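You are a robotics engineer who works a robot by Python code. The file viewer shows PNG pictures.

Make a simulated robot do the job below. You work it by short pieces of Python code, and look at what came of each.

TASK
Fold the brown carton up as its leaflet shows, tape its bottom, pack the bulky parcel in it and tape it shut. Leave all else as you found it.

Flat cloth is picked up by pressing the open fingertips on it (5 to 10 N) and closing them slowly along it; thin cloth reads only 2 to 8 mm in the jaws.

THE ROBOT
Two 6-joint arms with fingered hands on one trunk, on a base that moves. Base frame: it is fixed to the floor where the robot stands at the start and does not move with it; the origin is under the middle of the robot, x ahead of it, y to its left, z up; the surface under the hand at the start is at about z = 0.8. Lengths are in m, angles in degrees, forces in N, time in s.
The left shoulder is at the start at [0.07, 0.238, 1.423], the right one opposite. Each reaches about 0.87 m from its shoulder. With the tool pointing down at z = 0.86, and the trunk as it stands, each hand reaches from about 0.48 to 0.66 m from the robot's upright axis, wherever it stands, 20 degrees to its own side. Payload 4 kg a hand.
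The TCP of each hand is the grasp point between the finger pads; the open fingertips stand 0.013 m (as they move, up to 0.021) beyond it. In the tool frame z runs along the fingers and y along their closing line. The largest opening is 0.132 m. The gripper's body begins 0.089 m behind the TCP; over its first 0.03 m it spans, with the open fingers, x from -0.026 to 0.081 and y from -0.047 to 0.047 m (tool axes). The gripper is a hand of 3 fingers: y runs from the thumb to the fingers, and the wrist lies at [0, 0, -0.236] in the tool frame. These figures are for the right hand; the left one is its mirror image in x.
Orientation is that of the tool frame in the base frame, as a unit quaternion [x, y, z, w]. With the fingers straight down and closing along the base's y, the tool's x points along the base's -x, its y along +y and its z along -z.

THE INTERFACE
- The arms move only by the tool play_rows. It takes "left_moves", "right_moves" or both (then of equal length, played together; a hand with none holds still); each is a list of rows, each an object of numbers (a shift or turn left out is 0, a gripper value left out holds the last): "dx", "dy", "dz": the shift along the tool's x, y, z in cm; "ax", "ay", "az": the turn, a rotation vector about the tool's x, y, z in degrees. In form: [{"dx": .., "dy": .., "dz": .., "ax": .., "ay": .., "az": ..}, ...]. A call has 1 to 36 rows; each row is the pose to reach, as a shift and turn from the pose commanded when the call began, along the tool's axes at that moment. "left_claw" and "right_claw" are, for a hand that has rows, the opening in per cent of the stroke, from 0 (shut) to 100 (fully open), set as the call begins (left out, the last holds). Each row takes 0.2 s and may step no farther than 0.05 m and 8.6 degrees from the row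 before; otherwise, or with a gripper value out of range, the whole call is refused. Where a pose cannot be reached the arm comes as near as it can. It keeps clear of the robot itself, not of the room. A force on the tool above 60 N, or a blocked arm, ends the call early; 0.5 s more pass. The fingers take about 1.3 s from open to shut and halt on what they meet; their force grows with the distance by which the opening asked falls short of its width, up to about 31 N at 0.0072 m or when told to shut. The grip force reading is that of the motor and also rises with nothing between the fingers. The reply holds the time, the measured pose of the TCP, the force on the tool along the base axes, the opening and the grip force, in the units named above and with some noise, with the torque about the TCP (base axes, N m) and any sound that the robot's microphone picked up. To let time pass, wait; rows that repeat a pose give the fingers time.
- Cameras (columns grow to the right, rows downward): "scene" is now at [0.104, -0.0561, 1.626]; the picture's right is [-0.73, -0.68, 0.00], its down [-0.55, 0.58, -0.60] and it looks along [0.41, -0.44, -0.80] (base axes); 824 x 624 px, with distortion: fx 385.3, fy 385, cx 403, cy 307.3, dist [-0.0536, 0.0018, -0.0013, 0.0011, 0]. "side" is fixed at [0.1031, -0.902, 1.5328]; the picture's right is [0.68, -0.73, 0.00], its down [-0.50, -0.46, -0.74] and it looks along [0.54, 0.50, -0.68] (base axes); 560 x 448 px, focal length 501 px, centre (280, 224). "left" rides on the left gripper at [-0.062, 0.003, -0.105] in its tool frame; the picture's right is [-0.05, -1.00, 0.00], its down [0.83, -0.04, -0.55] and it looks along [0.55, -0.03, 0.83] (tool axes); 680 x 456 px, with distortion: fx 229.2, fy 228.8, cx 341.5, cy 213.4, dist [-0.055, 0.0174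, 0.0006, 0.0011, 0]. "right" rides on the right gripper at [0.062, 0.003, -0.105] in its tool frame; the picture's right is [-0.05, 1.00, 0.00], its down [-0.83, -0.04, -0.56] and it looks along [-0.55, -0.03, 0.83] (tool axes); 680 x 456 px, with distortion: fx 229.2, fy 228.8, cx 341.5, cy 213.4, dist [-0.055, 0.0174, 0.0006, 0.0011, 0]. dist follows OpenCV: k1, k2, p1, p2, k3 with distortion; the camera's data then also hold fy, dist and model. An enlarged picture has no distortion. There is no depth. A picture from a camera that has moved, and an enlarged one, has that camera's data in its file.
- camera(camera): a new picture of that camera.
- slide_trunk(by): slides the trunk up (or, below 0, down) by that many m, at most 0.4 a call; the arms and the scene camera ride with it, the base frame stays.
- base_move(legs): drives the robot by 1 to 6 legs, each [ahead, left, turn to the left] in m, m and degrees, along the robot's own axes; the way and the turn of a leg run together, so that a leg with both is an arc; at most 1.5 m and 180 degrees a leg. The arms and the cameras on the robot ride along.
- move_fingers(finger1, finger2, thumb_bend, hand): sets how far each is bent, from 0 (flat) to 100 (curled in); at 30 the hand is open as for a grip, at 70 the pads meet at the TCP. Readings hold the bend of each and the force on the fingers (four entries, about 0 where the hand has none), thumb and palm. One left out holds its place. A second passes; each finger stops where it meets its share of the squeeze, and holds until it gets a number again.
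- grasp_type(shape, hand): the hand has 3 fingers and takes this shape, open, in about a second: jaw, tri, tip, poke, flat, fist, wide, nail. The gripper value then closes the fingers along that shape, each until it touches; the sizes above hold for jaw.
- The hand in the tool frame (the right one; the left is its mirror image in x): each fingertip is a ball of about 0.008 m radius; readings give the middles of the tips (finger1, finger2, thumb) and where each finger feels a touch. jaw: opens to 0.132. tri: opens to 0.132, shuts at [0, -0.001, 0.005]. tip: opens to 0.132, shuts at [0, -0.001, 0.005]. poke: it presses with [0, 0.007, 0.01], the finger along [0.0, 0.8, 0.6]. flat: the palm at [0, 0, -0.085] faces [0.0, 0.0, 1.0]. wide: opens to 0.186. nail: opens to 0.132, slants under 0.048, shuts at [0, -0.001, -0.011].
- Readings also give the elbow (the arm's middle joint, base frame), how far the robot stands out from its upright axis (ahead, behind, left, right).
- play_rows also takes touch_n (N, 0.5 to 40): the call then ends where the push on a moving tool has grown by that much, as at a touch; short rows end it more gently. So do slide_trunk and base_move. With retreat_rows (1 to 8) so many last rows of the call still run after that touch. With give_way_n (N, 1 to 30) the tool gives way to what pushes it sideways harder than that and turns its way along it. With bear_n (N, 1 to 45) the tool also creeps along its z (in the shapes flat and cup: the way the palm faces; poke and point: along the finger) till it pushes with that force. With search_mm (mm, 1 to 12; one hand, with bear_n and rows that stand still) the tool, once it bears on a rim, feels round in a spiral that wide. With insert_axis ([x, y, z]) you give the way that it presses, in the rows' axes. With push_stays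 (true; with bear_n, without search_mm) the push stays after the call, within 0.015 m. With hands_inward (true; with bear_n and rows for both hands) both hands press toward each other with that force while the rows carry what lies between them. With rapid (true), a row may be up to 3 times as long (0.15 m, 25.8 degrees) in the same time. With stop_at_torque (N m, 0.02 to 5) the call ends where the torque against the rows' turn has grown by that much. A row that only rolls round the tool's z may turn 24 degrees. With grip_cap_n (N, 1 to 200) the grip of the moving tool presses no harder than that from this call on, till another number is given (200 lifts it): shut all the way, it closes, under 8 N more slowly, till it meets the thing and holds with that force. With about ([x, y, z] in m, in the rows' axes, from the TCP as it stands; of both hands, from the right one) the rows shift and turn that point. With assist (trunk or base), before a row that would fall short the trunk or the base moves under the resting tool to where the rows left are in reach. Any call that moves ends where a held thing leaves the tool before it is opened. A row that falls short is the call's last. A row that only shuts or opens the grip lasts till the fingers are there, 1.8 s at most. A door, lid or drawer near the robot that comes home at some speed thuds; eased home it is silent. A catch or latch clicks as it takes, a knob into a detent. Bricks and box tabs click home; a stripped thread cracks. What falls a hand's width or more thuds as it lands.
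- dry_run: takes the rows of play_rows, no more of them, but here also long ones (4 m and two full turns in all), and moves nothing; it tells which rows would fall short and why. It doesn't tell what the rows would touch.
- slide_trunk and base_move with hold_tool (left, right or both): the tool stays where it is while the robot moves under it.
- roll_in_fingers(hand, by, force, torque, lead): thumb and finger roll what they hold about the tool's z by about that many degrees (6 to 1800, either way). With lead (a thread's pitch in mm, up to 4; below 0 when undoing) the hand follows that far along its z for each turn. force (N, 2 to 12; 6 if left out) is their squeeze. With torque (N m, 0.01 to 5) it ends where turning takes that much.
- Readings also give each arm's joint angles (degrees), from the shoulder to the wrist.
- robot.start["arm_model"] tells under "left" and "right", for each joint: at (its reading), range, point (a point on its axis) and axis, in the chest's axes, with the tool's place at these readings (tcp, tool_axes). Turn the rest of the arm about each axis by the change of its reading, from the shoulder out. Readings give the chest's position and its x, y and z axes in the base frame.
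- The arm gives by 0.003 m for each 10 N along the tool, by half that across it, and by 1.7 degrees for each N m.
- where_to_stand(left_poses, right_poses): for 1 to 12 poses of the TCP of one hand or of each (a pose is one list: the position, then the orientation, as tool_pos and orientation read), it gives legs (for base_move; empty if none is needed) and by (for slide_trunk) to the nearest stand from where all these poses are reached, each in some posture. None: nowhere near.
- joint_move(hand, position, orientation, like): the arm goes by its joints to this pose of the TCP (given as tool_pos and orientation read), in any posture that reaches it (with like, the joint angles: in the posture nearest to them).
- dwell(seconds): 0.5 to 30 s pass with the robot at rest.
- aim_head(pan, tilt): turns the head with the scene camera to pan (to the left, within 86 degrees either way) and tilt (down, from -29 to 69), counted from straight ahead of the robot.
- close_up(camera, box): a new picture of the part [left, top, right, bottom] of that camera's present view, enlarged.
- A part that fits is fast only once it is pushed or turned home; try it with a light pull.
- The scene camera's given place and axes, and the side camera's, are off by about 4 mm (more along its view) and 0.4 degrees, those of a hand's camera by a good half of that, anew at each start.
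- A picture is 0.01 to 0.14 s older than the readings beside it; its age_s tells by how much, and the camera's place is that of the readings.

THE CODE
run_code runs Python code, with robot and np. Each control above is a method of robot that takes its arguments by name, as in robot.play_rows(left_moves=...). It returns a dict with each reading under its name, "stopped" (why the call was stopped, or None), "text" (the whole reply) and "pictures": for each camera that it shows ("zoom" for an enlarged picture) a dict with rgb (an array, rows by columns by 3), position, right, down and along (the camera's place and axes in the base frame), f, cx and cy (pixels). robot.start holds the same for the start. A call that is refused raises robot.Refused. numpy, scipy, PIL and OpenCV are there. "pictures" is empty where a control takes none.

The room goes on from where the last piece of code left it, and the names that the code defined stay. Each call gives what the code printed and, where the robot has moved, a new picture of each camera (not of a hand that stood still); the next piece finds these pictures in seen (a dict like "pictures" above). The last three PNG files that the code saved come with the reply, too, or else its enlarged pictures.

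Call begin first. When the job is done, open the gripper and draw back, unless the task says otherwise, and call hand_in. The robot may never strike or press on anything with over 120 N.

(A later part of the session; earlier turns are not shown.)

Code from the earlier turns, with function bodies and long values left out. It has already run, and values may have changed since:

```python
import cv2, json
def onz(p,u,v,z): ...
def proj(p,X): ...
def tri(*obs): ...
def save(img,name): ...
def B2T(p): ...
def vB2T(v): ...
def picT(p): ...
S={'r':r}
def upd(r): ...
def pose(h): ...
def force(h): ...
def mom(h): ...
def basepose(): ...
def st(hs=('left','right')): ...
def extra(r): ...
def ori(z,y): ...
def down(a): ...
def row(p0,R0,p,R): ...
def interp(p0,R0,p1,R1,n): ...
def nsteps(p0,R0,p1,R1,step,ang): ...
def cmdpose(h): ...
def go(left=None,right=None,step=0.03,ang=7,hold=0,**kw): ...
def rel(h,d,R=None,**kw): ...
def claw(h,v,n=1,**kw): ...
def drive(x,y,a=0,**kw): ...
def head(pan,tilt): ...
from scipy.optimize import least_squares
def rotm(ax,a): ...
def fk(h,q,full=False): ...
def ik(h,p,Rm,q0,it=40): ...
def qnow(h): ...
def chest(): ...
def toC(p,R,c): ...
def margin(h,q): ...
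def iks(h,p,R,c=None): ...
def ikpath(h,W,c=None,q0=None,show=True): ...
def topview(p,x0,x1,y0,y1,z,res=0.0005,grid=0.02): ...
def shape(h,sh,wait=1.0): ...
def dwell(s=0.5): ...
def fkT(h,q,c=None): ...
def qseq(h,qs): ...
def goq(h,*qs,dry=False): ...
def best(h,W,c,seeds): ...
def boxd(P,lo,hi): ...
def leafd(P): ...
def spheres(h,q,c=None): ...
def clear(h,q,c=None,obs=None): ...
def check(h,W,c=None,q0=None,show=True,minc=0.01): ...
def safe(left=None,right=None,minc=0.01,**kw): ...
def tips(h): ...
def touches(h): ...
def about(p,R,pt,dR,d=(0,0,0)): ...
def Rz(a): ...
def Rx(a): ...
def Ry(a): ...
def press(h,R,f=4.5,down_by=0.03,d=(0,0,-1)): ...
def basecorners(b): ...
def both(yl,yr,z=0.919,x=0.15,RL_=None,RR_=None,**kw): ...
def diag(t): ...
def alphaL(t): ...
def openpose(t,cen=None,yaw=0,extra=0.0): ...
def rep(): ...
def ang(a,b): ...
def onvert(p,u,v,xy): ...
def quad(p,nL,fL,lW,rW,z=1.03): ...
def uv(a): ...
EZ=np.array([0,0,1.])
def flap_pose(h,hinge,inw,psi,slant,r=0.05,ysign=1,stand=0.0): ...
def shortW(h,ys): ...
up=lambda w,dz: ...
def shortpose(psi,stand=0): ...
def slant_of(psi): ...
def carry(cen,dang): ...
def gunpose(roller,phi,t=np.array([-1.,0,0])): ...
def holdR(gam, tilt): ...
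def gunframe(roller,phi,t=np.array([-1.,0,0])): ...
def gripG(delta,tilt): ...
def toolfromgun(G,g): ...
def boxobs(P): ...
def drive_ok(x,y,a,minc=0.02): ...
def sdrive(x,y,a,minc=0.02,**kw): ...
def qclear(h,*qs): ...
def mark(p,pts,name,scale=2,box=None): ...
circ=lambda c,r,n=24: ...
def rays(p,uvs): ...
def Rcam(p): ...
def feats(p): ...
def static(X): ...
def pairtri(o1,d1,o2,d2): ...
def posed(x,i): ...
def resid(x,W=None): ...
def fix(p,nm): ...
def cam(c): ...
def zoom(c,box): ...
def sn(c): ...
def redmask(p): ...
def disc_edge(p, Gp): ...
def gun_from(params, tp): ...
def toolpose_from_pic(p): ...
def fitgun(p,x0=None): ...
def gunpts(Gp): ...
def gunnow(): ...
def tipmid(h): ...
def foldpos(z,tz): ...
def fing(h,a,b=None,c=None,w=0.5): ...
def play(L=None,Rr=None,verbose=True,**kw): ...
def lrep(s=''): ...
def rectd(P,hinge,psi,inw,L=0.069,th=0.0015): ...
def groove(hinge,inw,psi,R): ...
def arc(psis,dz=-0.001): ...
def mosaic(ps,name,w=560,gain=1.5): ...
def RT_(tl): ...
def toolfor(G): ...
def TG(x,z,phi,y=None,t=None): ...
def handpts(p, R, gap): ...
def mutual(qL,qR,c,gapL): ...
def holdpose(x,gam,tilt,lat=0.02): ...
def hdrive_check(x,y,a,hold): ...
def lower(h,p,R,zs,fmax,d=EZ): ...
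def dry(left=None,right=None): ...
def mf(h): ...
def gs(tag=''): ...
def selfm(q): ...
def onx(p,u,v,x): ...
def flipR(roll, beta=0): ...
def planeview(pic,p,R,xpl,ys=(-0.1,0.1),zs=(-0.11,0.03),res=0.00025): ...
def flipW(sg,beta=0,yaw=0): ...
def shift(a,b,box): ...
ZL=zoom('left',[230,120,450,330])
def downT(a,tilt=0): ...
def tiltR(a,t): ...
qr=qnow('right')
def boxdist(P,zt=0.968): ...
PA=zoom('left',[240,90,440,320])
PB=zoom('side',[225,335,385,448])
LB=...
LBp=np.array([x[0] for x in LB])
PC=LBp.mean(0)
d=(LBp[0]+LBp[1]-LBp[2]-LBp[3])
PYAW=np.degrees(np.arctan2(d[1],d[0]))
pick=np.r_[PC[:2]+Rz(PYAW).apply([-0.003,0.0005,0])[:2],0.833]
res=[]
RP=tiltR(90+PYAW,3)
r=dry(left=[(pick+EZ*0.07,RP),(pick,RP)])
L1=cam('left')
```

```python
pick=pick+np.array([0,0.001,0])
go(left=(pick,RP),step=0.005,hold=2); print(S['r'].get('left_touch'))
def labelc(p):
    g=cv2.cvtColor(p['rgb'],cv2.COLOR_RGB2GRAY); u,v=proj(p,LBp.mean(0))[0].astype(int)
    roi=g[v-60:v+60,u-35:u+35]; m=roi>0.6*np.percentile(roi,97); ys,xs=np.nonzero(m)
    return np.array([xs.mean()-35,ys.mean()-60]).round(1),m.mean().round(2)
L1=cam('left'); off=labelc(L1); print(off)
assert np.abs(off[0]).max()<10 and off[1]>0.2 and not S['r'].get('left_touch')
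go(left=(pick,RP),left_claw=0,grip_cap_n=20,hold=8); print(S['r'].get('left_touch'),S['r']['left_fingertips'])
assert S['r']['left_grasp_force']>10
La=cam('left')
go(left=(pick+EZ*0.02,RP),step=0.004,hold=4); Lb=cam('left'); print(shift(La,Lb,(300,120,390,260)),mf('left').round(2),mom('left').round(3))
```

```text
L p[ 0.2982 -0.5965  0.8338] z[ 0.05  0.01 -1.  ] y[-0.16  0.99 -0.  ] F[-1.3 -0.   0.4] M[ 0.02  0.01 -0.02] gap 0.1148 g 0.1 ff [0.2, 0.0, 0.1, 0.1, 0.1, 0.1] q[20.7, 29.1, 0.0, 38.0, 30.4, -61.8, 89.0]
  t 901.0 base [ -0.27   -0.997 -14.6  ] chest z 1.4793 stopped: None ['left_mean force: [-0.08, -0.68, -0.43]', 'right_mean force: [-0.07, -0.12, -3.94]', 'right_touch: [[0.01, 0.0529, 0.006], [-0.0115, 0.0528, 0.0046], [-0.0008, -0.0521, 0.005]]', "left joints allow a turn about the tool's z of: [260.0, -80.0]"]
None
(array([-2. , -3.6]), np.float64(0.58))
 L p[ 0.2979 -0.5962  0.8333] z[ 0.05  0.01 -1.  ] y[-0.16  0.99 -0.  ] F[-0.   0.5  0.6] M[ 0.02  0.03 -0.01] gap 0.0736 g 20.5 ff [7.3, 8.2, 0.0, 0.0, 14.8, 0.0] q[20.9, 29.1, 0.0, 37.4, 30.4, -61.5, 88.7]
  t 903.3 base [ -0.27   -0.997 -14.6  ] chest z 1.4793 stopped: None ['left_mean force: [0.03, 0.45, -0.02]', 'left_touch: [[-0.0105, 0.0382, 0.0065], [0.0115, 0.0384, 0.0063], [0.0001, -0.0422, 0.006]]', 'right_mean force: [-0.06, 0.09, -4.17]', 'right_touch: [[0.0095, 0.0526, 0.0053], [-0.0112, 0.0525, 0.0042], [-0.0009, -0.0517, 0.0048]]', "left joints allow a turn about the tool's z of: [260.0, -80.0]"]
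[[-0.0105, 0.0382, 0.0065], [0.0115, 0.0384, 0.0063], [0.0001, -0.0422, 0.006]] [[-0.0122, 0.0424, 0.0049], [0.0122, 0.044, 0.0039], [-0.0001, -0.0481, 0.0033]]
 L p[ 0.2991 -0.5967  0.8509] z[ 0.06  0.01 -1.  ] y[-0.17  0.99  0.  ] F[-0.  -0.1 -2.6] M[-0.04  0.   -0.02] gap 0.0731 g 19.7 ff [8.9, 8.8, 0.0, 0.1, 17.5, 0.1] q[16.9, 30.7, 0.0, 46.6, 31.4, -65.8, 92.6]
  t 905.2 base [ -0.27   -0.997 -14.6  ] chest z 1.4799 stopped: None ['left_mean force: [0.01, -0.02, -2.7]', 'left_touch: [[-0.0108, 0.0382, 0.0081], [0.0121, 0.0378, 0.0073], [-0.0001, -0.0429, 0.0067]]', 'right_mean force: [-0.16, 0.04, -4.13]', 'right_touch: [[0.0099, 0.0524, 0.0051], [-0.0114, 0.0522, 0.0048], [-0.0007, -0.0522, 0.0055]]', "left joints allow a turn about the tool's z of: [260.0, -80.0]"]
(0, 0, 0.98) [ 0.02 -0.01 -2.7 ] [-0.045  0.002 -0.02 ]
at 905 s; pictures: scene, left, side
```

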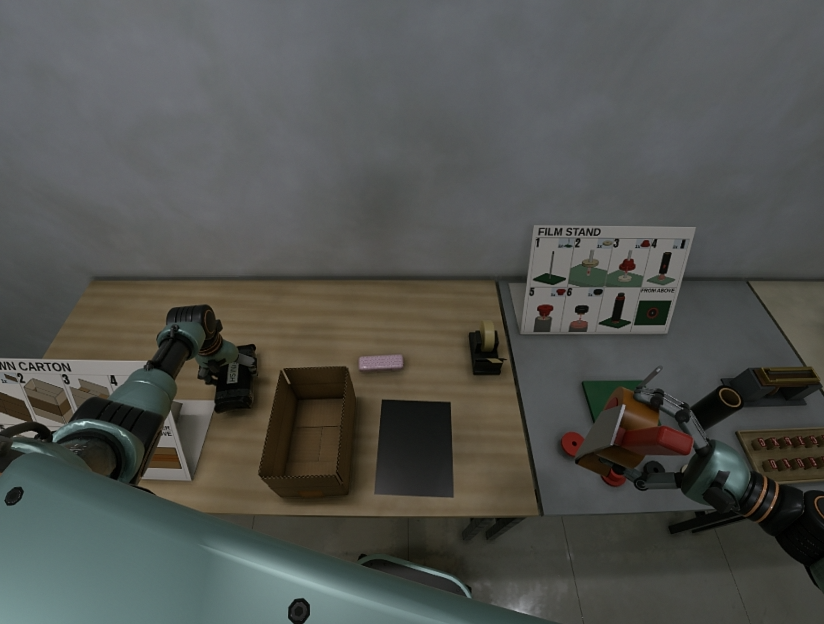

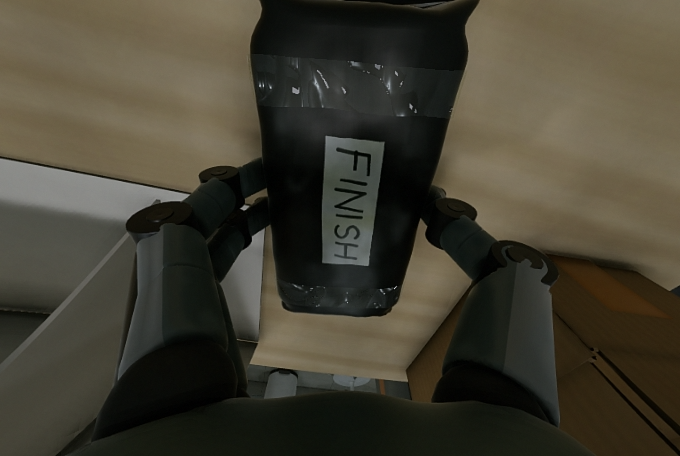

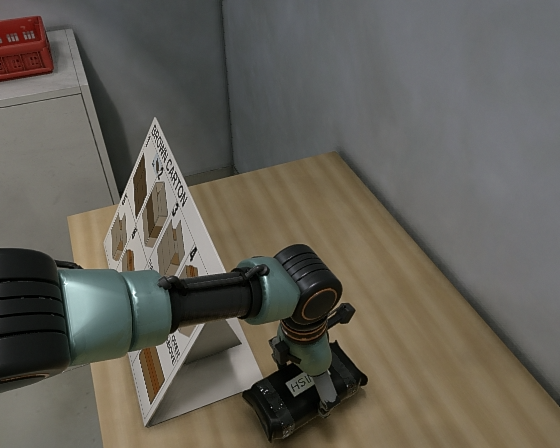

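```python
RPl=tiltR(90,3)
W=[(np.array([0.312,-0.625,0.90]),RP),(np.array([0.32,-0.64,1.025]),tiltR(90+PYAW/2,6))]
r=dry(left=W); assert 'every row' in r['text']
safe(left=W,step=0.015,hold=1)
place=np.array([0.147,-0.8202,0.839]); res=[]
for x in (-0.42,-0.38,-0.34,-0.30):
  for y in (-1.10,-1.05,-1.0):
    for a in (-15,-8,0):
        c=[x,y,1.479,a]; b=best('left',[(place+EZ*0.18,tiltR(90,6)),(place+EZ*0.13,RPl),(place,RPl)],c,[[30,10,60,0,-95,90]])
        if b: res.append((c,b[0],min(selfm(q) for q in b[1]),min(q[2] for q in b[1])))
[print(r[0],np.round(r[1:],1)) for r in sorted(res,key=lambda r:min(r[1],r[2],r[3]-15),reverse=True)[:6]];
```

```text
DRY: every row is in reach
left fingertips at the last pose, as now bent (base frame): [[0.442, -0.679, 1.02], [0.42, -0.671, 1.017], [0.401, -0.76, 1.02]]
    l [ 0.312 -0.625  0.9  ] q [ 15.  31.  59.  30. -76.  99.] err 0.000 mg 39 jump 5 clear (0.047, 'leaflet')
    l [ 0.32  -0.64   1.025] q [ 11.  40.  85.  38. -91. 106.] err 0.000 mg 24 jump 5 clear (0.081, 'leaflet')
 L p[ 0.3208 -0.6411  1.0226] z[ 0.1   0.01 -0.99] y[-0.09  1.    0.01] F[ 0.4  0.4 -2.9] M[-0.03  0.01  0.02] gap 0.073 g 19.7 ff [8.7, 8.7, 0.1, 0.1, 17.1, 0.0] q[10.6, 40.3, 0.0, 85.1, 37.9, -91.2, 106.6]
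  t 908.6 base [ -0.27   -0.997 -14.6  ] chest z 1.4799 stopped: None ['left_touch: [[-0.0111, 0.0376, 0.0073], [0.0124, 0.0373, 0.0072], [0.0002, -0.0415, 0.006]]', 'right_touch: [[0.0099, 0.0523, 0.0049], [-0.011, 0.0533, 0.0046], [-0.0011, -0.0515, 0.0057]]', "left joints allow a turn about the tool's z of: [270.0, -60.0]"]
[-0.3, -1.1, 1.479, -15] [25.6 29.8 84.1]
[-0.34, -1.1, 1.479, -15] [22.1 29.3 76.3]
[-0.38, -1.1, 1.479, -15] [19.6 30.2 66.8]
[-0.42, -1.1, 1.479, -15] [18.8 31.8 54.8]
[-0.42, -1.1, 1.479, -8] [15.5 29.2 45. ]
[-0.3, -1.05, 1.479, -15] [15.4 22.5 85.3]
at 909 s; pictures: scene, left, side
```

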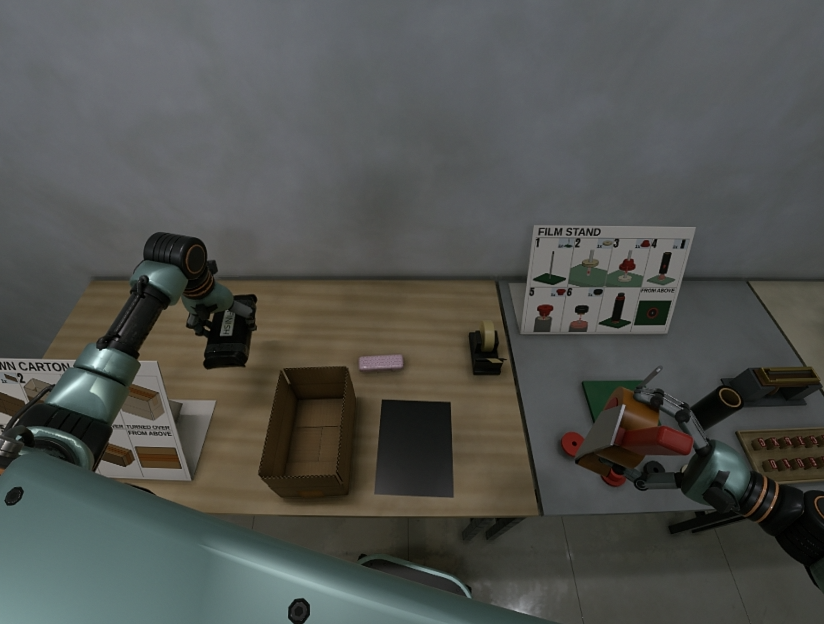

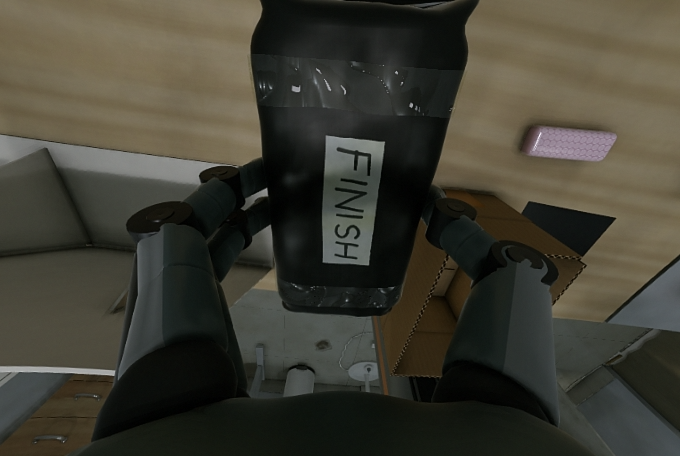

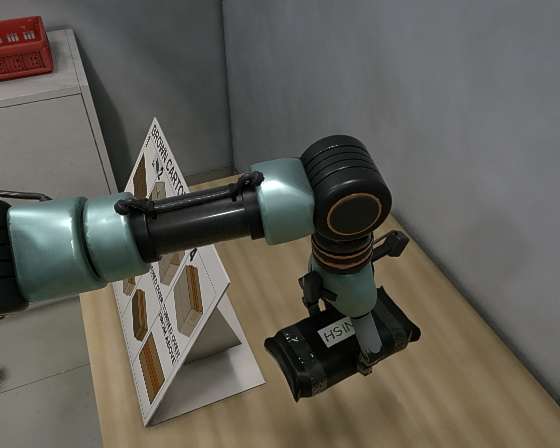

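```python
assert hdrive_check(-0.36,-1.10,-14.6,[])
drive(-0.36,-1.10,-14.6)
W=[(place+EZ*0.183,tiltR(90,5)),(place+EZ*0.172,RPl)]
r=dry(left=W+[(place,RPl)]); assert 'every row' in r['text']
safe(left=W,step=0.015,hold=2)
head(25,55)
L1=cam('left')
FT=[[0.2513,-0.7498,0.9645],[0.0368,-0.75,0.9655],[0.2568,-0.8909,0.9645],[0.0461,-0.89,0.9646],[0.15,-0.7499,0.965],[0.15,-0.8905,0.965],[0.2,-0.7499,0.965],[0.2,-0.8905,0.965]]
mark(L1,FT,'a.png',scale=1.5 and 2,box=[80,0,620,400])
```

```text
{'left': [0.112, 23.8, 0.0], 'right': [0.243, 22.7, 0.0]} {'left': [11.0, 40.0, 85.0, 38.0, -91.0, 107.0], 'right': [-27.0, 54.0, 104.0, 141.0, -52.0, -71.0]}
 L p[ 0.2301 -0.7444  1.0247] z[ 0.11  0.01 -0.99] y[-0.09  1.    0.  ] F[ 0.   0.9 -2.3] M[ 0.01  0.05 -0.01] gap 0.0726 g 20.0 ff [8.9, 8.6, 0.0, 0.0, 17.4, 0.0] q[10.4, 40.4, 0.0, 85.3, 37.9, -90.8, 106.7]
 R p[-0.0356 -1.4402  1.1386] z[ 0.64  0.75 -0.17] y[ 0.52 -0.26  0.81] F[ 0.1 -0.6 -3.9] M[-0.02 -0.07  0.  ] gap 0.0965 g 31.2 ff [12.0, 16.0, 0.0, 0.1, 30.4, 0.0] q[-26.9, 53.9, 0.0, 103.8, 141.3, -51.9, -71.3]
  t 910.5 base [ -0.362  -1.096 -14.9  ] chest z 1.4801 stopped: None ['left_touch: [[-0.0108, 0.038, 0.0077], [0.0124, 0.0383, 0.0066], [0.0001, -0.0421, 0.0059]]', 'right_touch: [[0.0102, 0.0527, 0.0058], [-0.012, 0.0528, 0.0048], [-0.0006, -0.0521, 0.005]]']
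DRY: every row is in reach
left fingertips at the last pose, as now bent (base frame): [[0.214, -0.773, 0.834], [0.192, -0.763, 0.833], [0.166, -0.85, 0.834]]
    l [ 0.147 -0.82   1.022] q [ -3.  37. 107.  35. -96. 115.] err 0.000 mg 19 jump 4 clear (0.186, 'leaflet')
    l [ 0.147 -0.82   1.011] q [ -1.  35. 104.  34. -97. 112.] err 0.000 mg 18 jump 3 clear (0.25, 'leaflet')
 L p[ 0.1468 -0.8186  1.0102] z[ 0.05  0.   -1.  ] y[0. 1. 0.] F[-0.4 -0.5 -2.2] M[0.   0.04 0.02] gap 0.0725 g 19.6 ff [8.7, 8.6, 0.0, 0.1, 17.1, 0.0] q[-1.1, 34.6, 0.0, 103.8, 34.0, -97.6, 112.3]
  t 913.2 base [ -0.362  -1.096 -14.9  ] chest z 1.4786 stopped: None ['left_mean force: [-0.27, -0.02, -2.69]', 'left_touch: [[-0.0112, 0.0365, 0.0073], [0.0123, 0.0378, 0.0074], [-0.0003, -0.0414, 0.0058]]', 'right_mean force: [-0.39, 0.01, -4.18]', 'right_touch: [[0.0099, 0.0528, 0.0049], [-0.0113, 0.0527, 0.0048], [-0.0009, -0.0517, 0.0057]]', "left joints allow a turn about the tool's z of: [280.0, -60.0]"]
at 914 s; pictures: scene, right, left, side, a.png
```

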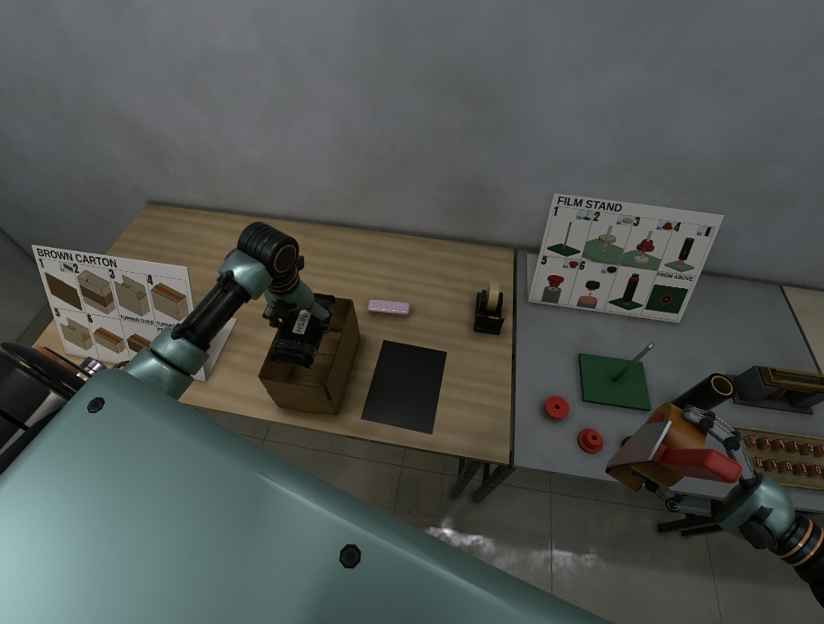

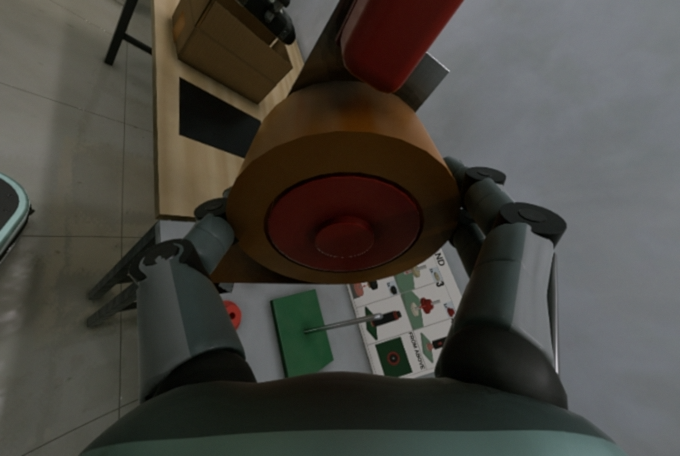

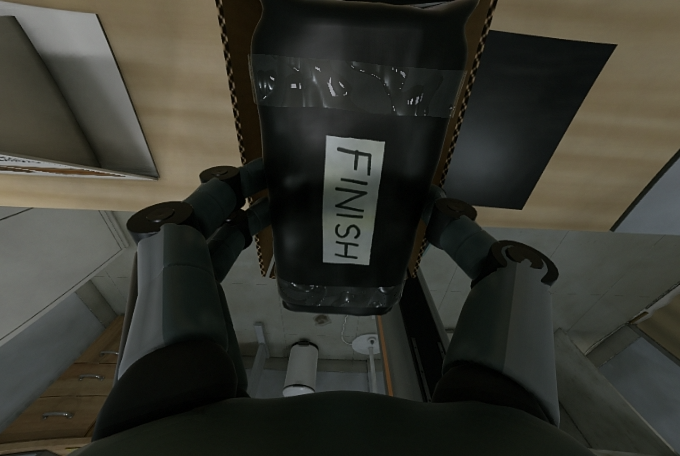

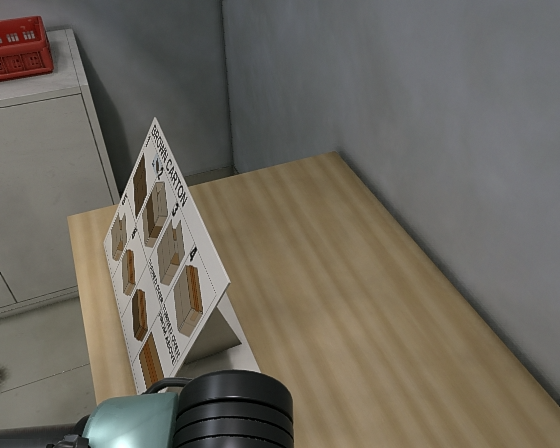

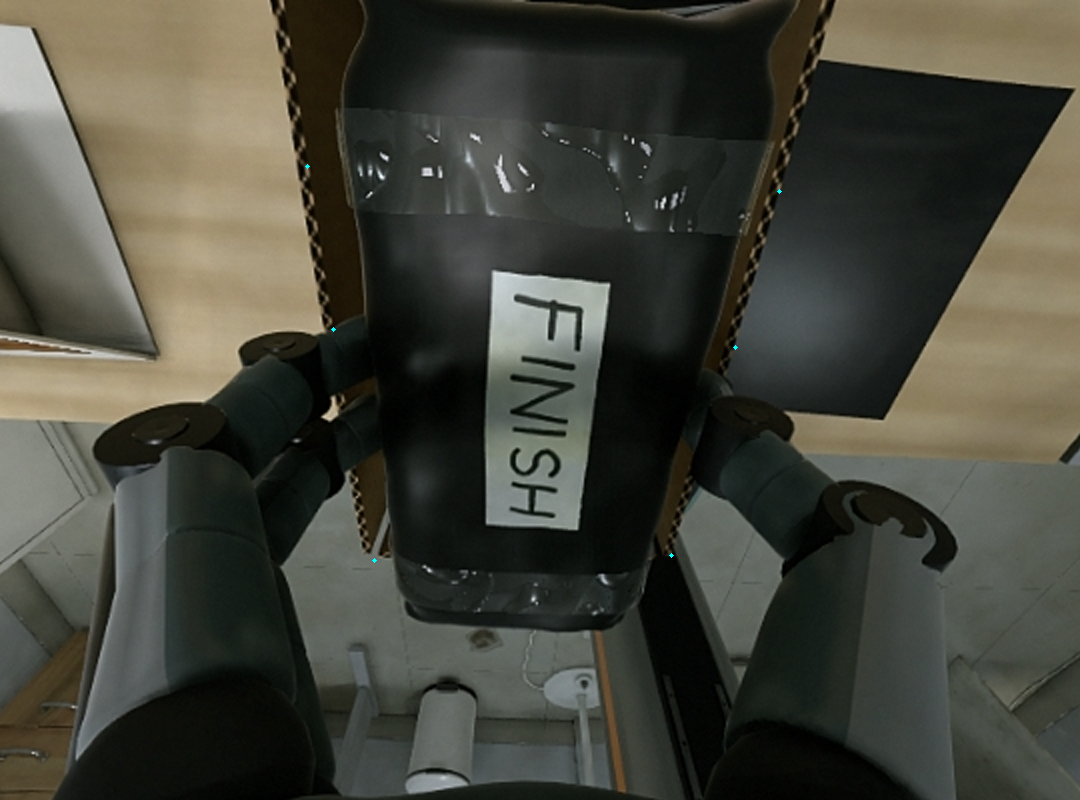

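```python
pl=np.array([0.147,-0.8185,0.0])
lower('left',pl,RPl,[0.985,0.96,0.94,0.925,0.915,0.905,0.89,0.87,0.855,0.847,0.843,0.840,0.838,0.836],-0.5)
Z=zoom('scene',[230,260,390,430]); save(np.clip(Z['rgb']*1.7,0,255).astype('u1'),'a.png')
```

```text
0.985 [ 0.1474 -0.8165  0.9841] [-0.2  0.1 -2.7] [8.7, 8.5, 0.1, 0.1, 17.0, 0.0]
0.96 [ 0.1479 -0.8166  0.9596] [-0.2 -0.1 -2.8] [8.6, 8.6, 0.0, 0.0, 16.9, 0.0]
0.94 [ 0.1473 -0.8172  0.9398] [ 0.2 -0.2 -2.5] [8.6, 8.6, 0.1, 0.0, 17.0, 0.0]
0.925 [ 0.1481 -0.8175  0.9254] [ 0.2 -0.  -3. ] [8.6, 8.7, 0.0, 0.0, 17.0, 0.0]
0.915 [ 0.1475 -0.8164  0.9141] [ 0.4 -0.2 -2.5] [8.5, 9.0, 0.0, 0.0, 16.9, 0.0]
0.905 [ 0.1472 -0.8166  0.9041] [ 0.1 -0.1 -2.9] [8.7, 8.8, 0.1, 0.1, 17.3, 0.1]
0.89 [ 0.1477 -0.8181  0.8891] [-0.  -0.  -3.1] [8.9, 9.1, 0.0, 0.1, 17.8, 0.1]
0.87 [ 0.1474 -0.8179  0.8698] [-0.1 -0.1 -2.6] [8.9, 9.0, 0.0, 0.1, 17.8, 0.0]
0.855 [ 0.1484 -0.8173  0.8541] [ 0.1 -0.3 -2.3] [8.9, 8.9, 0.1, 0.0, 17.8, 0.1]
0.847 [ 0.1471 -0.8176  0.8469] [ 0.2 -0.  -2.4] [8.9, 8.9, 0.0, 0.1, 17.8, 0.0]
0.843 [ 0.1468 -0.8186  0.8425] [ 0.1  0.1 -2.5] [8.9, 9.1, 0.0, 0.0, 17.8, 0.1]
0.84 [ 0.1479 -0.8177  0.842 ] [-0.   0.8  2.2] [9.4, 9.7, 0.1, 0.1, 19.1, 0.1]
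at 933 s; pictures: scene, left, side, a.png
```

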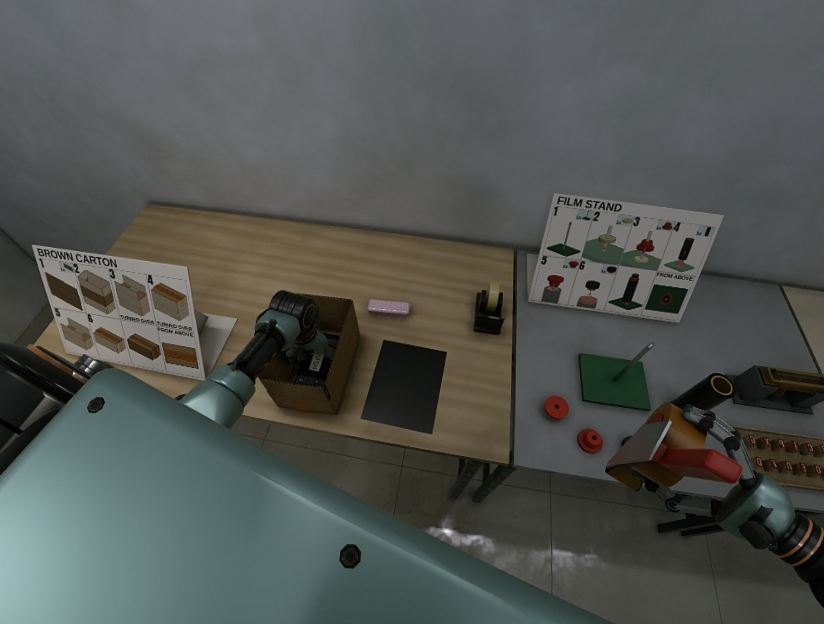

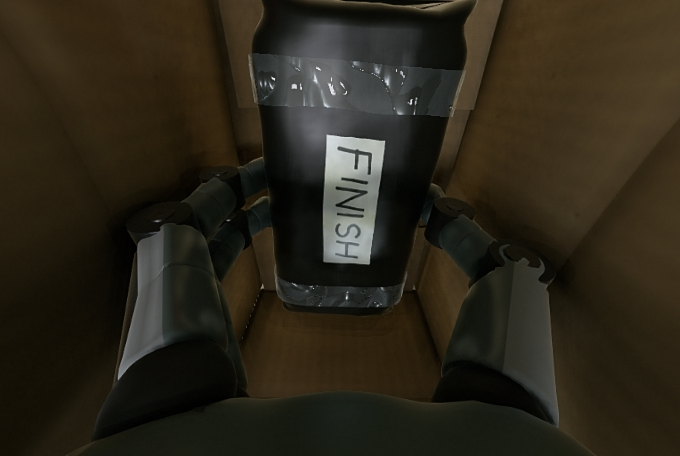

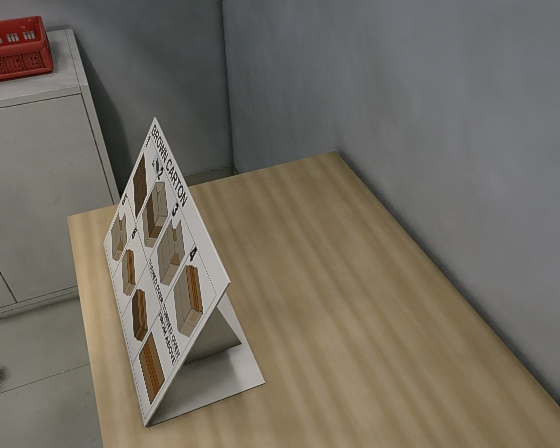

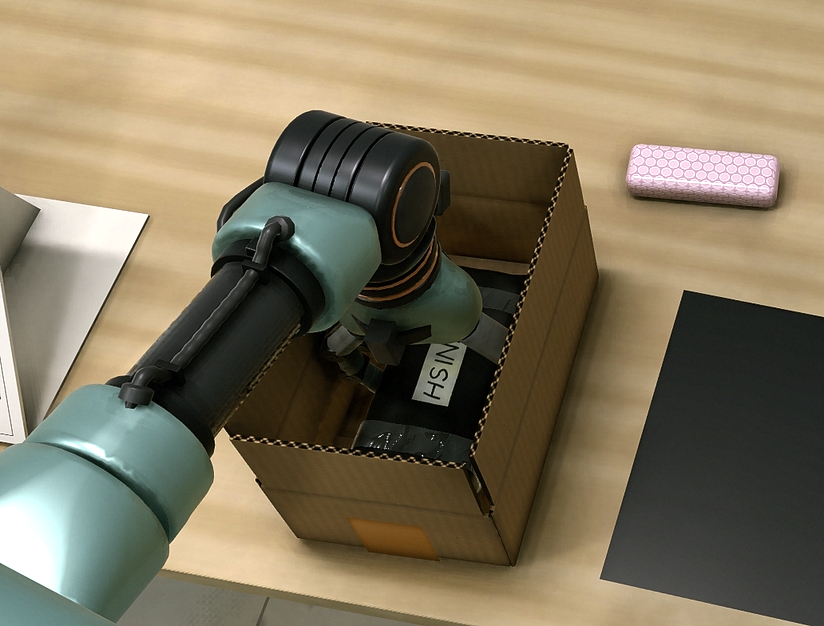

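```python
go(left=(pl+EZ*0.8412,RPl),hold=2,verbose=False)
go(left=(pl+EZ*0.8412,RPl),left_claw=65,hold=6); print(S['r'].get('left_touch'))
for z in (0.855,0.875):
    r=go(left=(pl+EZ*z,RPl),step=0.004,hold=2,verbose=False); print(z,mf('left').round(1),S['r']['left_finger forces'],S['r'].get('left_touch'))
    assert mf('left')[2]>-1.0
go(left=(pl+EZ*0.885,RPl),left_claw=45,step=0.004,hold=3,verbose=False)
go(left=(pl+EZ*1.02,tiltR(90,5)),step=0.015,hold=1)
safe(left=(np.array([0.15,-0.80,1.07]),tiltR(90,10)),left_claw=100,hold=5,verbose=False)
L1=cam('left'); ZL=zoom('left',[220,0,480,300]); save(np.clip(ZL['rgb']*2.0,0,255).astype('u1'),'a.png')
```

```text
L p[ 0.1473 -0.8175  0.842 ] z[ 0.05  0.   -1.  ] y[-0.01  1.    0.  ] F[ 0.6 -1.6 -0.5] M[-0.02  0.05 -0.01] gap 0.0851 g 0.0 ff [5.8, 2.7, 0.0, 0.0, 7.4, 0.1] q[2.4, 20.8, 0.0, 72.4, 21.0, -73.1, 98.8]
  t 936.8 base [ -0.362  -1.096 -14.9  ] chest z 1.4801 stopped: None ['left_mean force: [-0.07, -0.67, -0.58]', 'left_touch: [[-0.0117, 0.0683, -0.049], [0.0108, 0.0691, -0.0489], [-0.0001, -0.0711, -0.0497]]', 'right_mean force: [0.13, 0.12, -4.08]', 'right_touch: [[0.01, 0.0528, 0.0051], [-0.0111, 0.053, 0.0048], [-0.0018, -0.0508, 0.0047]]', "left joints allow a turn about the tool's z of: [270.0, -70.0]"]
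[[-0.0117, 0.0683, -0.049], [0.0108, 0.0691, -0.0489], [-0.0001, -0.0711, -0.0497]]
0.855 [ 0.   0.1 -3.9] [6.5, 3.0, 0.0, 0.0, 9.3, 0.0] [[-0.0118, 0.0695, -0.0484], [0.0101, 0.0692, -0.0492], [0.0002, -0.0713, -0.0499]]
Traceback (most recent call last):
  File "code165", line 5, in <module>
    assert mf('left')[2]>-1.0
           ^^^^^^^^^^^^^^^^^^
AssertionError
at 938 s; pictures: scene, left, side
```

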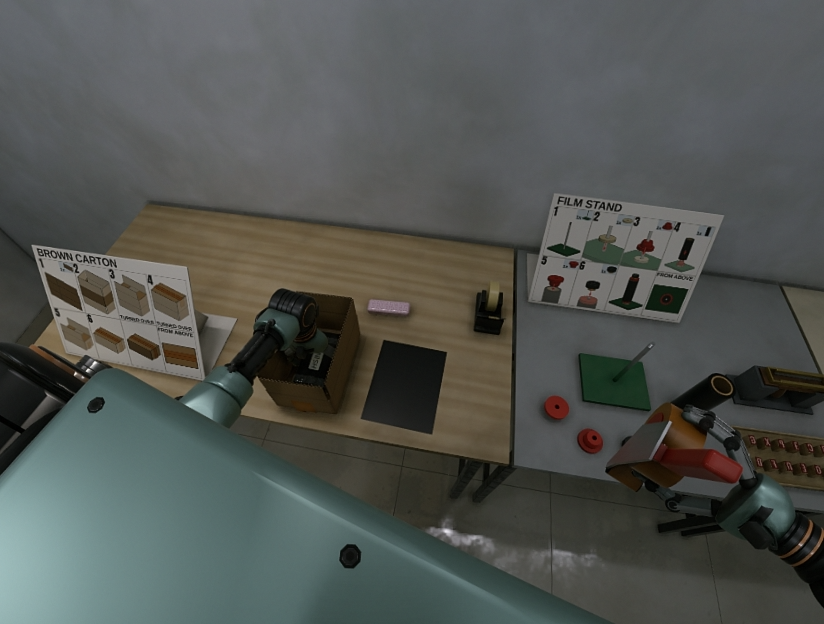

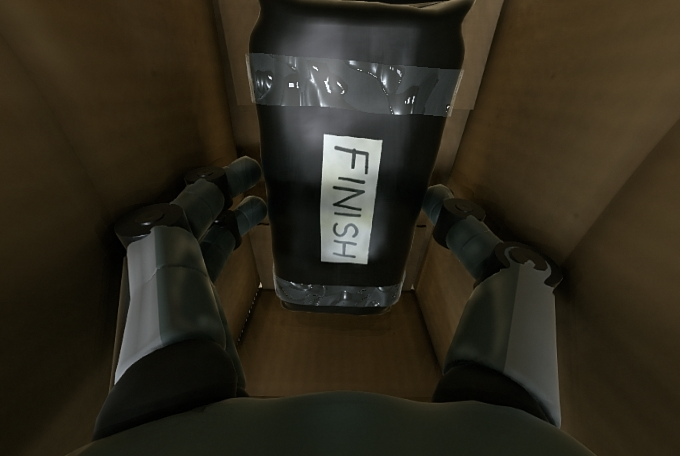

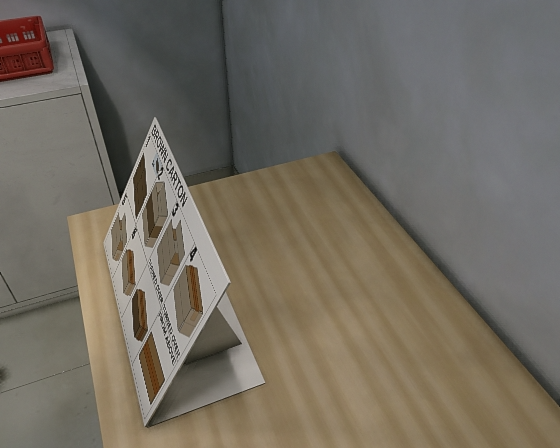

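```python
go(left=(pl+EZ*0.8418,RPl),step=0.003,hold=3,verbose=False); print(mf('left').round(1),S['r']['left_finger forces'])
go(left=(pl+EZ*0.8418,RPl),left_claw=60,hold=6,verbose=False); print(S['r']['left_finger_gap'],mf('left').round(1),S['r']['left_finger forces'],S['r'].get('left_touch'))
```

```text
[-1.8  0.8  5.7] [12.0, 5.7, 0.0, 0.1, 18.7, 0.1]
0.0792 [-0.4  0.5  3.5] [0.4, 0.7, 0.0, 0.1, 1.2, 0.0] [[-0.0111, 0.0399, 0.0067], [0.0116, 0.0417, 0.0072], [-0.0001, -0.0409, 0.0068]]
at 942 s; pictures: scene, left, side
```

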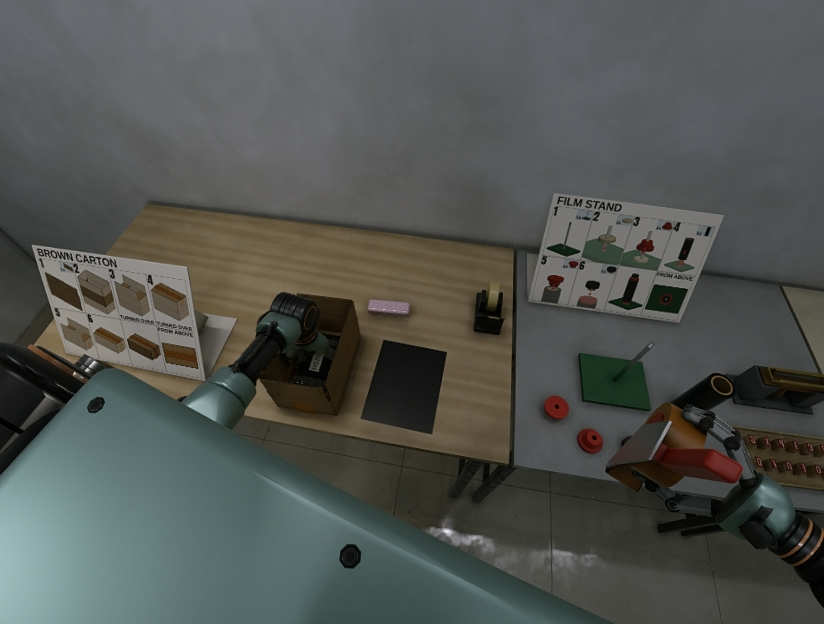

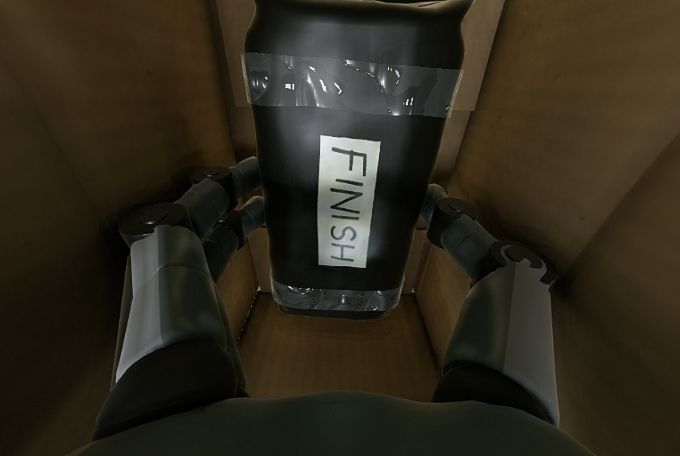

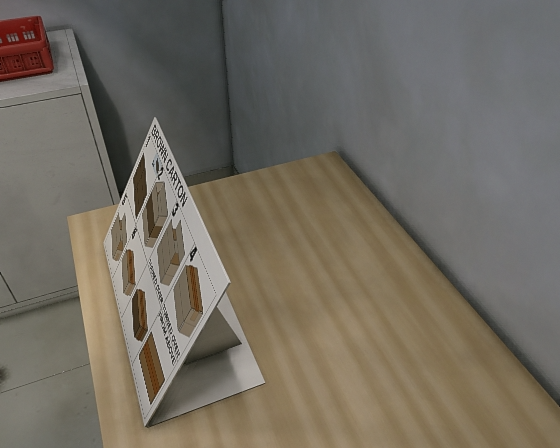

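```python
for z in (0.844,0.848,0.855,0.865,0.875):
    for k in range(2):
        r=go(left=(pl+EZ*z,RPl),step=0.002,hold=3,verbose=False)
        if not r['stopped']: break
    print(z,mf('left').round(1),S['r']['left_finger forces'],S['r'].get('left_touch'))
    if mf('left')[2]<-2.4: break
```

```text
STOP: stopped in row 6 (left hand): the held thing left the tool; the commanded pose is now the measured one
0.844 [-0.6  0.   0.1] [0.0, 0.2, 0.1, 0.0, 0.0, 0.0] None
0.848 [ 0.1 -1.  -0.2] [1.2, 0.0, 0.0, 0.0, 0.0, 0.0] [[-0.0121, 0.0677, -0.0482], None, None]
0.855 [-0.1 -0.4  0.3] [0.1, 0.1, 0.1, 0.0, 0.0, 0.1] None
0.865 [ 0.   0.2 -0.3] [0.0, 0.0, 0.0, 0.0, 0.0, 0.0] None
0.875 [0.2 1.2 0.1] [0.1, 0.1, 0.0, 0.0, 1.3, 0.1] [None, None, [-0.0003, -0.0722, -0.0499]]
at 952 s; pictures: scene, left, side
```

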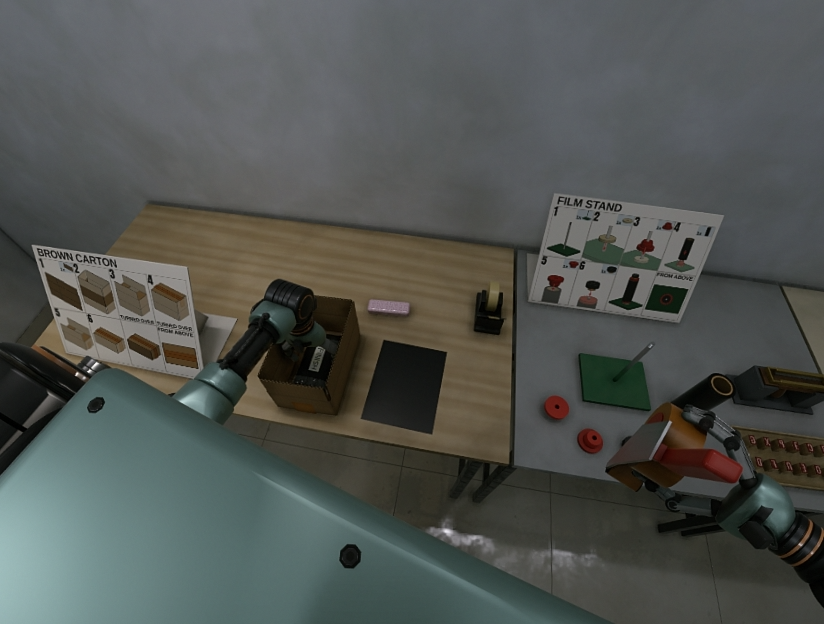

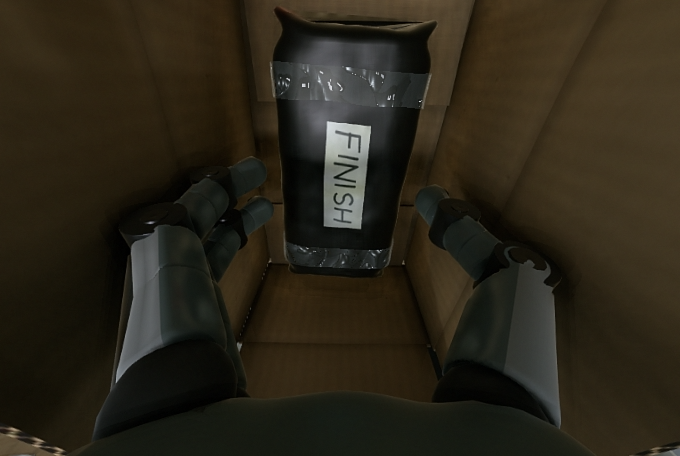

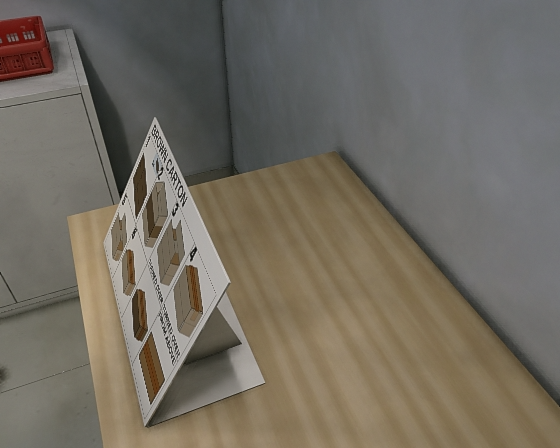

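```python
go(left=(pl+EZ*0.88,RPl),left_claw=35,grip_cap_n=200,step=0.004,hold=4,verbose=False)
go(left=(pl+EZ*1.02,tiltR(90,5)),step=0.015,hold=1)
safe(left=(np.array([0.12,-0.80,1.07]),tiltR(90,14)),left_claw=100,hold=5,verbose=False)
L1=cam('left'); save(topview(L1,0.0,0.30,-0.93,-0.71,0.963,res=0.0004),'a.png')
```

```text
L p[ 0.1477 -0.8178  1.0192] z[ 0.08  0.   -1.  ] y[-0.  1.  0.] F[-0.1 -1.2  0.1] M[ 0.01  0.02 -0.01] gap 0.0464 g 0.0 ff [0.1, 0.0, 0.0, 0.0, 0.0, 0.1] q[-2.6, 36.4, 0.0, 106.5, 35.0, -96.4, 114.4]
  t 955.6 base [ -0.362  -1.096 -14.9  ] chest z 1.4788 stopped: None ['right_touch: [[0.0098, 0.0533, 0.0053], [-0.0106, 0.0535, 0.0052], [-0.0012, -0.0521, 0.0048]]', "left joints allow a turn about the tool's z of: [280.0, -50.0]"]
    l [ 0.12 -0.8   1.07] q [-20.  64. 123.  47. -76. 136.] err 0.000 mg 21 jump 13 clear (0.255, 'leaflet')
at 957 s; pictures: scene, left, side, a.png
```

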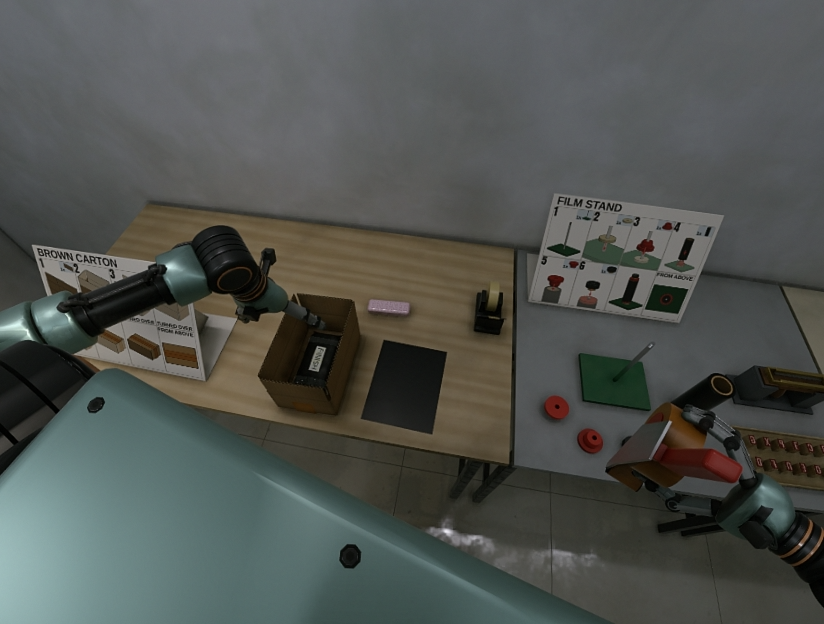

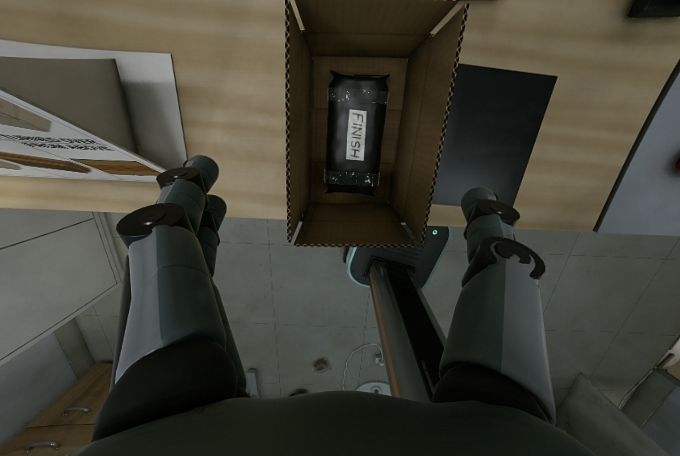

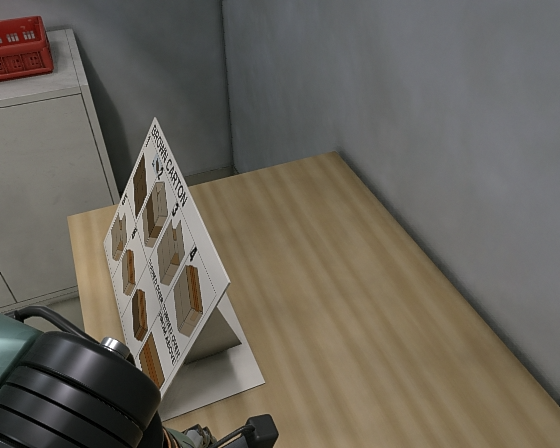

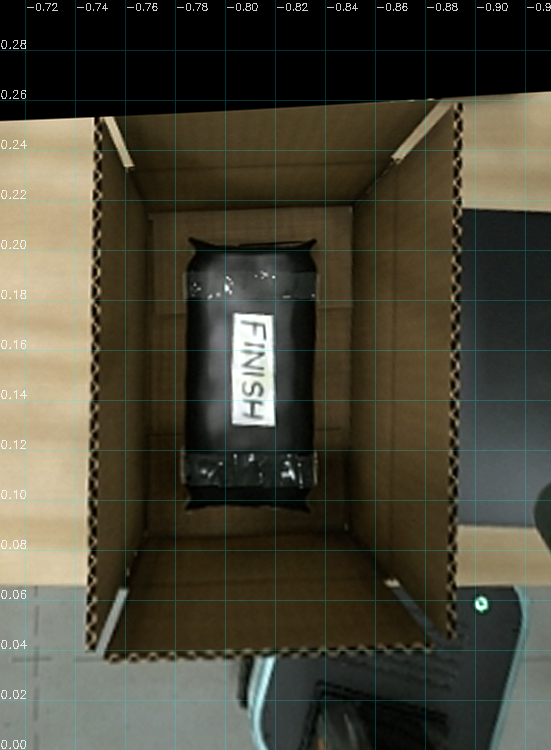

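```python
BC=np.array([0.149,-0.8197,0.8915]); BA=-0.5
def bpt(x,y,z): return np.r_[BC[:2]+Rz(BA).apply([x,y,0])[:2],z]
HF=bpt(0.1105,0,0.8915); HN=bpt(-0.1105,0,0.8915); INF=-uv(BA+2.4); INN=uv(BA+2.4)
HLl=bpt(0,0.0703,0.895); HLr=bpt(0,-0.0703,0.895); INL=-uv(BA+90); INR=uv(BA+90)
def groove2(hinge,inw,psi,R,tipsT):
    tp=R.apply(np.array(tipsT)); side=tp@inw; o=np.argsort(side)
    if side[o[1]]-side[o[0]]<0.004: outer,inner=o[:2],o[2:]
    else: outer=o[:1]; inner=o[1:2] if side[o[2]]-side[o[1]]>0.004 else o[1:]
    ps=np.radians(psi); e=inw*np.sin(ps)+EZ*np.cos(ps); n=-inw*np.cos(ps)+EZ*np.sin(ps)
    if psi>76:
        c=hinge+e*0.0625+n*0.0095; t=tp[outer[np.argmin(tp[outer]@n)]]; h=np.cross(inw,EZ)
        return c-(t-h*(t@h))
    def f(x):
        P=hinge+inw*x[0]+EZ*x[1]+tp; d=rectd(P,hinge,psi,inw)
        return [d[outer].min()-0.008,d[inner].min()-0.008]
    mid=(tp[outer].mean(0)+tp[inner].mean(0))/2
    s=least_squares(f,[0.069*np.sin(ps)-mid@inw,0.069*np.cos(ps)+0.007-mid[2]],x_scale=0.001)
    return hinge+inw*s.x[0]+EZ*s.x[1]
T3_=[[-0.012,0.011,0.004],[0.012,0.011,0.004],[0,-0.011,0.004]]
R0_=tiltR(92,0)
for ps in (0,30,60,75,77,90,120): print(ps,groove2(HF,INF,ps,R0_,T3_).round(4))
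Wall=[(groove2(HF,INF,0,R0_,T3_)+EZ*0.03,R0_),(groove2(HF,INF,120,R0_,T3_),R0_),(groove2(HN,INN,0,R0_,T3_)+EZ*0.03,R0_),(groove2(HN,INN,120,R0_,T3_),R0_),(bpt(0,0.07,0.99),R0_),(bpt(0,-0.07,0.99),R0_),(bpt(0,0,0.905),R0_)]
res=[]
for x in (-0.44,-0.40,-0.36,-0.32,-0.28):
  for y in (-1.14,-1.08,-1.02):
    for a in (-15,-8,0):
      for cz in (1.42,1.479):
        c=[x,y,cz,a]; b=best('left',Wall,c,[[30,10,60,0,-95,90]])
        if b: res.append((c,b[0],min(selfm(q) for q in b[1]),min(q[2] for q in b[1])))
[print(r[0],np.round(r[1:],1)) for r in sorted(res,key=lambda r:min(r[1],r[2],r[3]-15),reverse=True)[:6]];
check('left',Wall); dry(left=Wall)
```

```text
0 [ 0.2535 -0.8209  0.9711]
30 [ 0.22   -0.822   0.9616]
60 [ 0.1948 -0.8228  0.9369]
75 [ 0.1884 -0.823   0.9212]
77 [ 0.1888 -0.823   0.9188]
90 [ 0.1851 -0.8231  0.905 ]
120 [ 0.1887 -0.823   0.8725]
[-0.32, -1.14, 1.479, -15] [15.  36.  74.7]
[-0.4, -1.14, 1.479, -15] [14.8 35.1 50.4]
[-0.44, -1.08, 1.479, -15] [14.4 28.8 34.7]
[-0.36, -1.14, 1.479, -15] [14.3 35.2 64.1]
[-0.4, -1.14, 1.479, -8] [13.4 26.5 38.9]
[-0.44, -1.14, 1.479, -15] [16.5 36.2 27.3]
    l [ 0.253 -0.821  1.001] q [ 23.  25.  73.  23. -97. 100.] err 0.000 mg 17 jump 11 clear (0.238, 'leaflet')
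    l [ 0.189 -0.823  0.872] q [ 12.  20.  66.  20. -80.  99.] err 0.000 mg 20 jump 2 clear (0.147, 'table')
    l [ 0.045 -0.819  1.001] q [-20.  43. 119.  40. -92. 126.] err 0.000 mg 22 jump 7 clear (0.16, 'table')
    l [ 0.109 -0.816  0.872] q [ -4.  24.  85.  24. -81. 105.] err 0.000 mg 23 jump 5 clear (0.147, 'table')
    l [ 0.15 -0.75  0.99] q [ -2.  43.  94.  43. -90. 109.] err 0.000 mg 25 jump 3 clear (0.162, 'table')
    l [ 0.148 -0.89   0.99 ] q [   5.   18.   99.   18. -104.  110.] err 0.000 mg 11 jump 4 clear (0.196, 'leaflet')
    l [ 0.149 -0.82   0.905] q [  2.  24.  83.  24. -86. 104.] err 0.000 mg 14 jump 3 clear (0.18, 'table')
DRY: every row is in reach
left fingertips at the last pose, as now bent (base frame): [[0.224, -0.744, 0.901], [0.202, -0.734, 0.901], [0.156, -0.877, 0.902]]
at 957 s; pictures: scene, side
```

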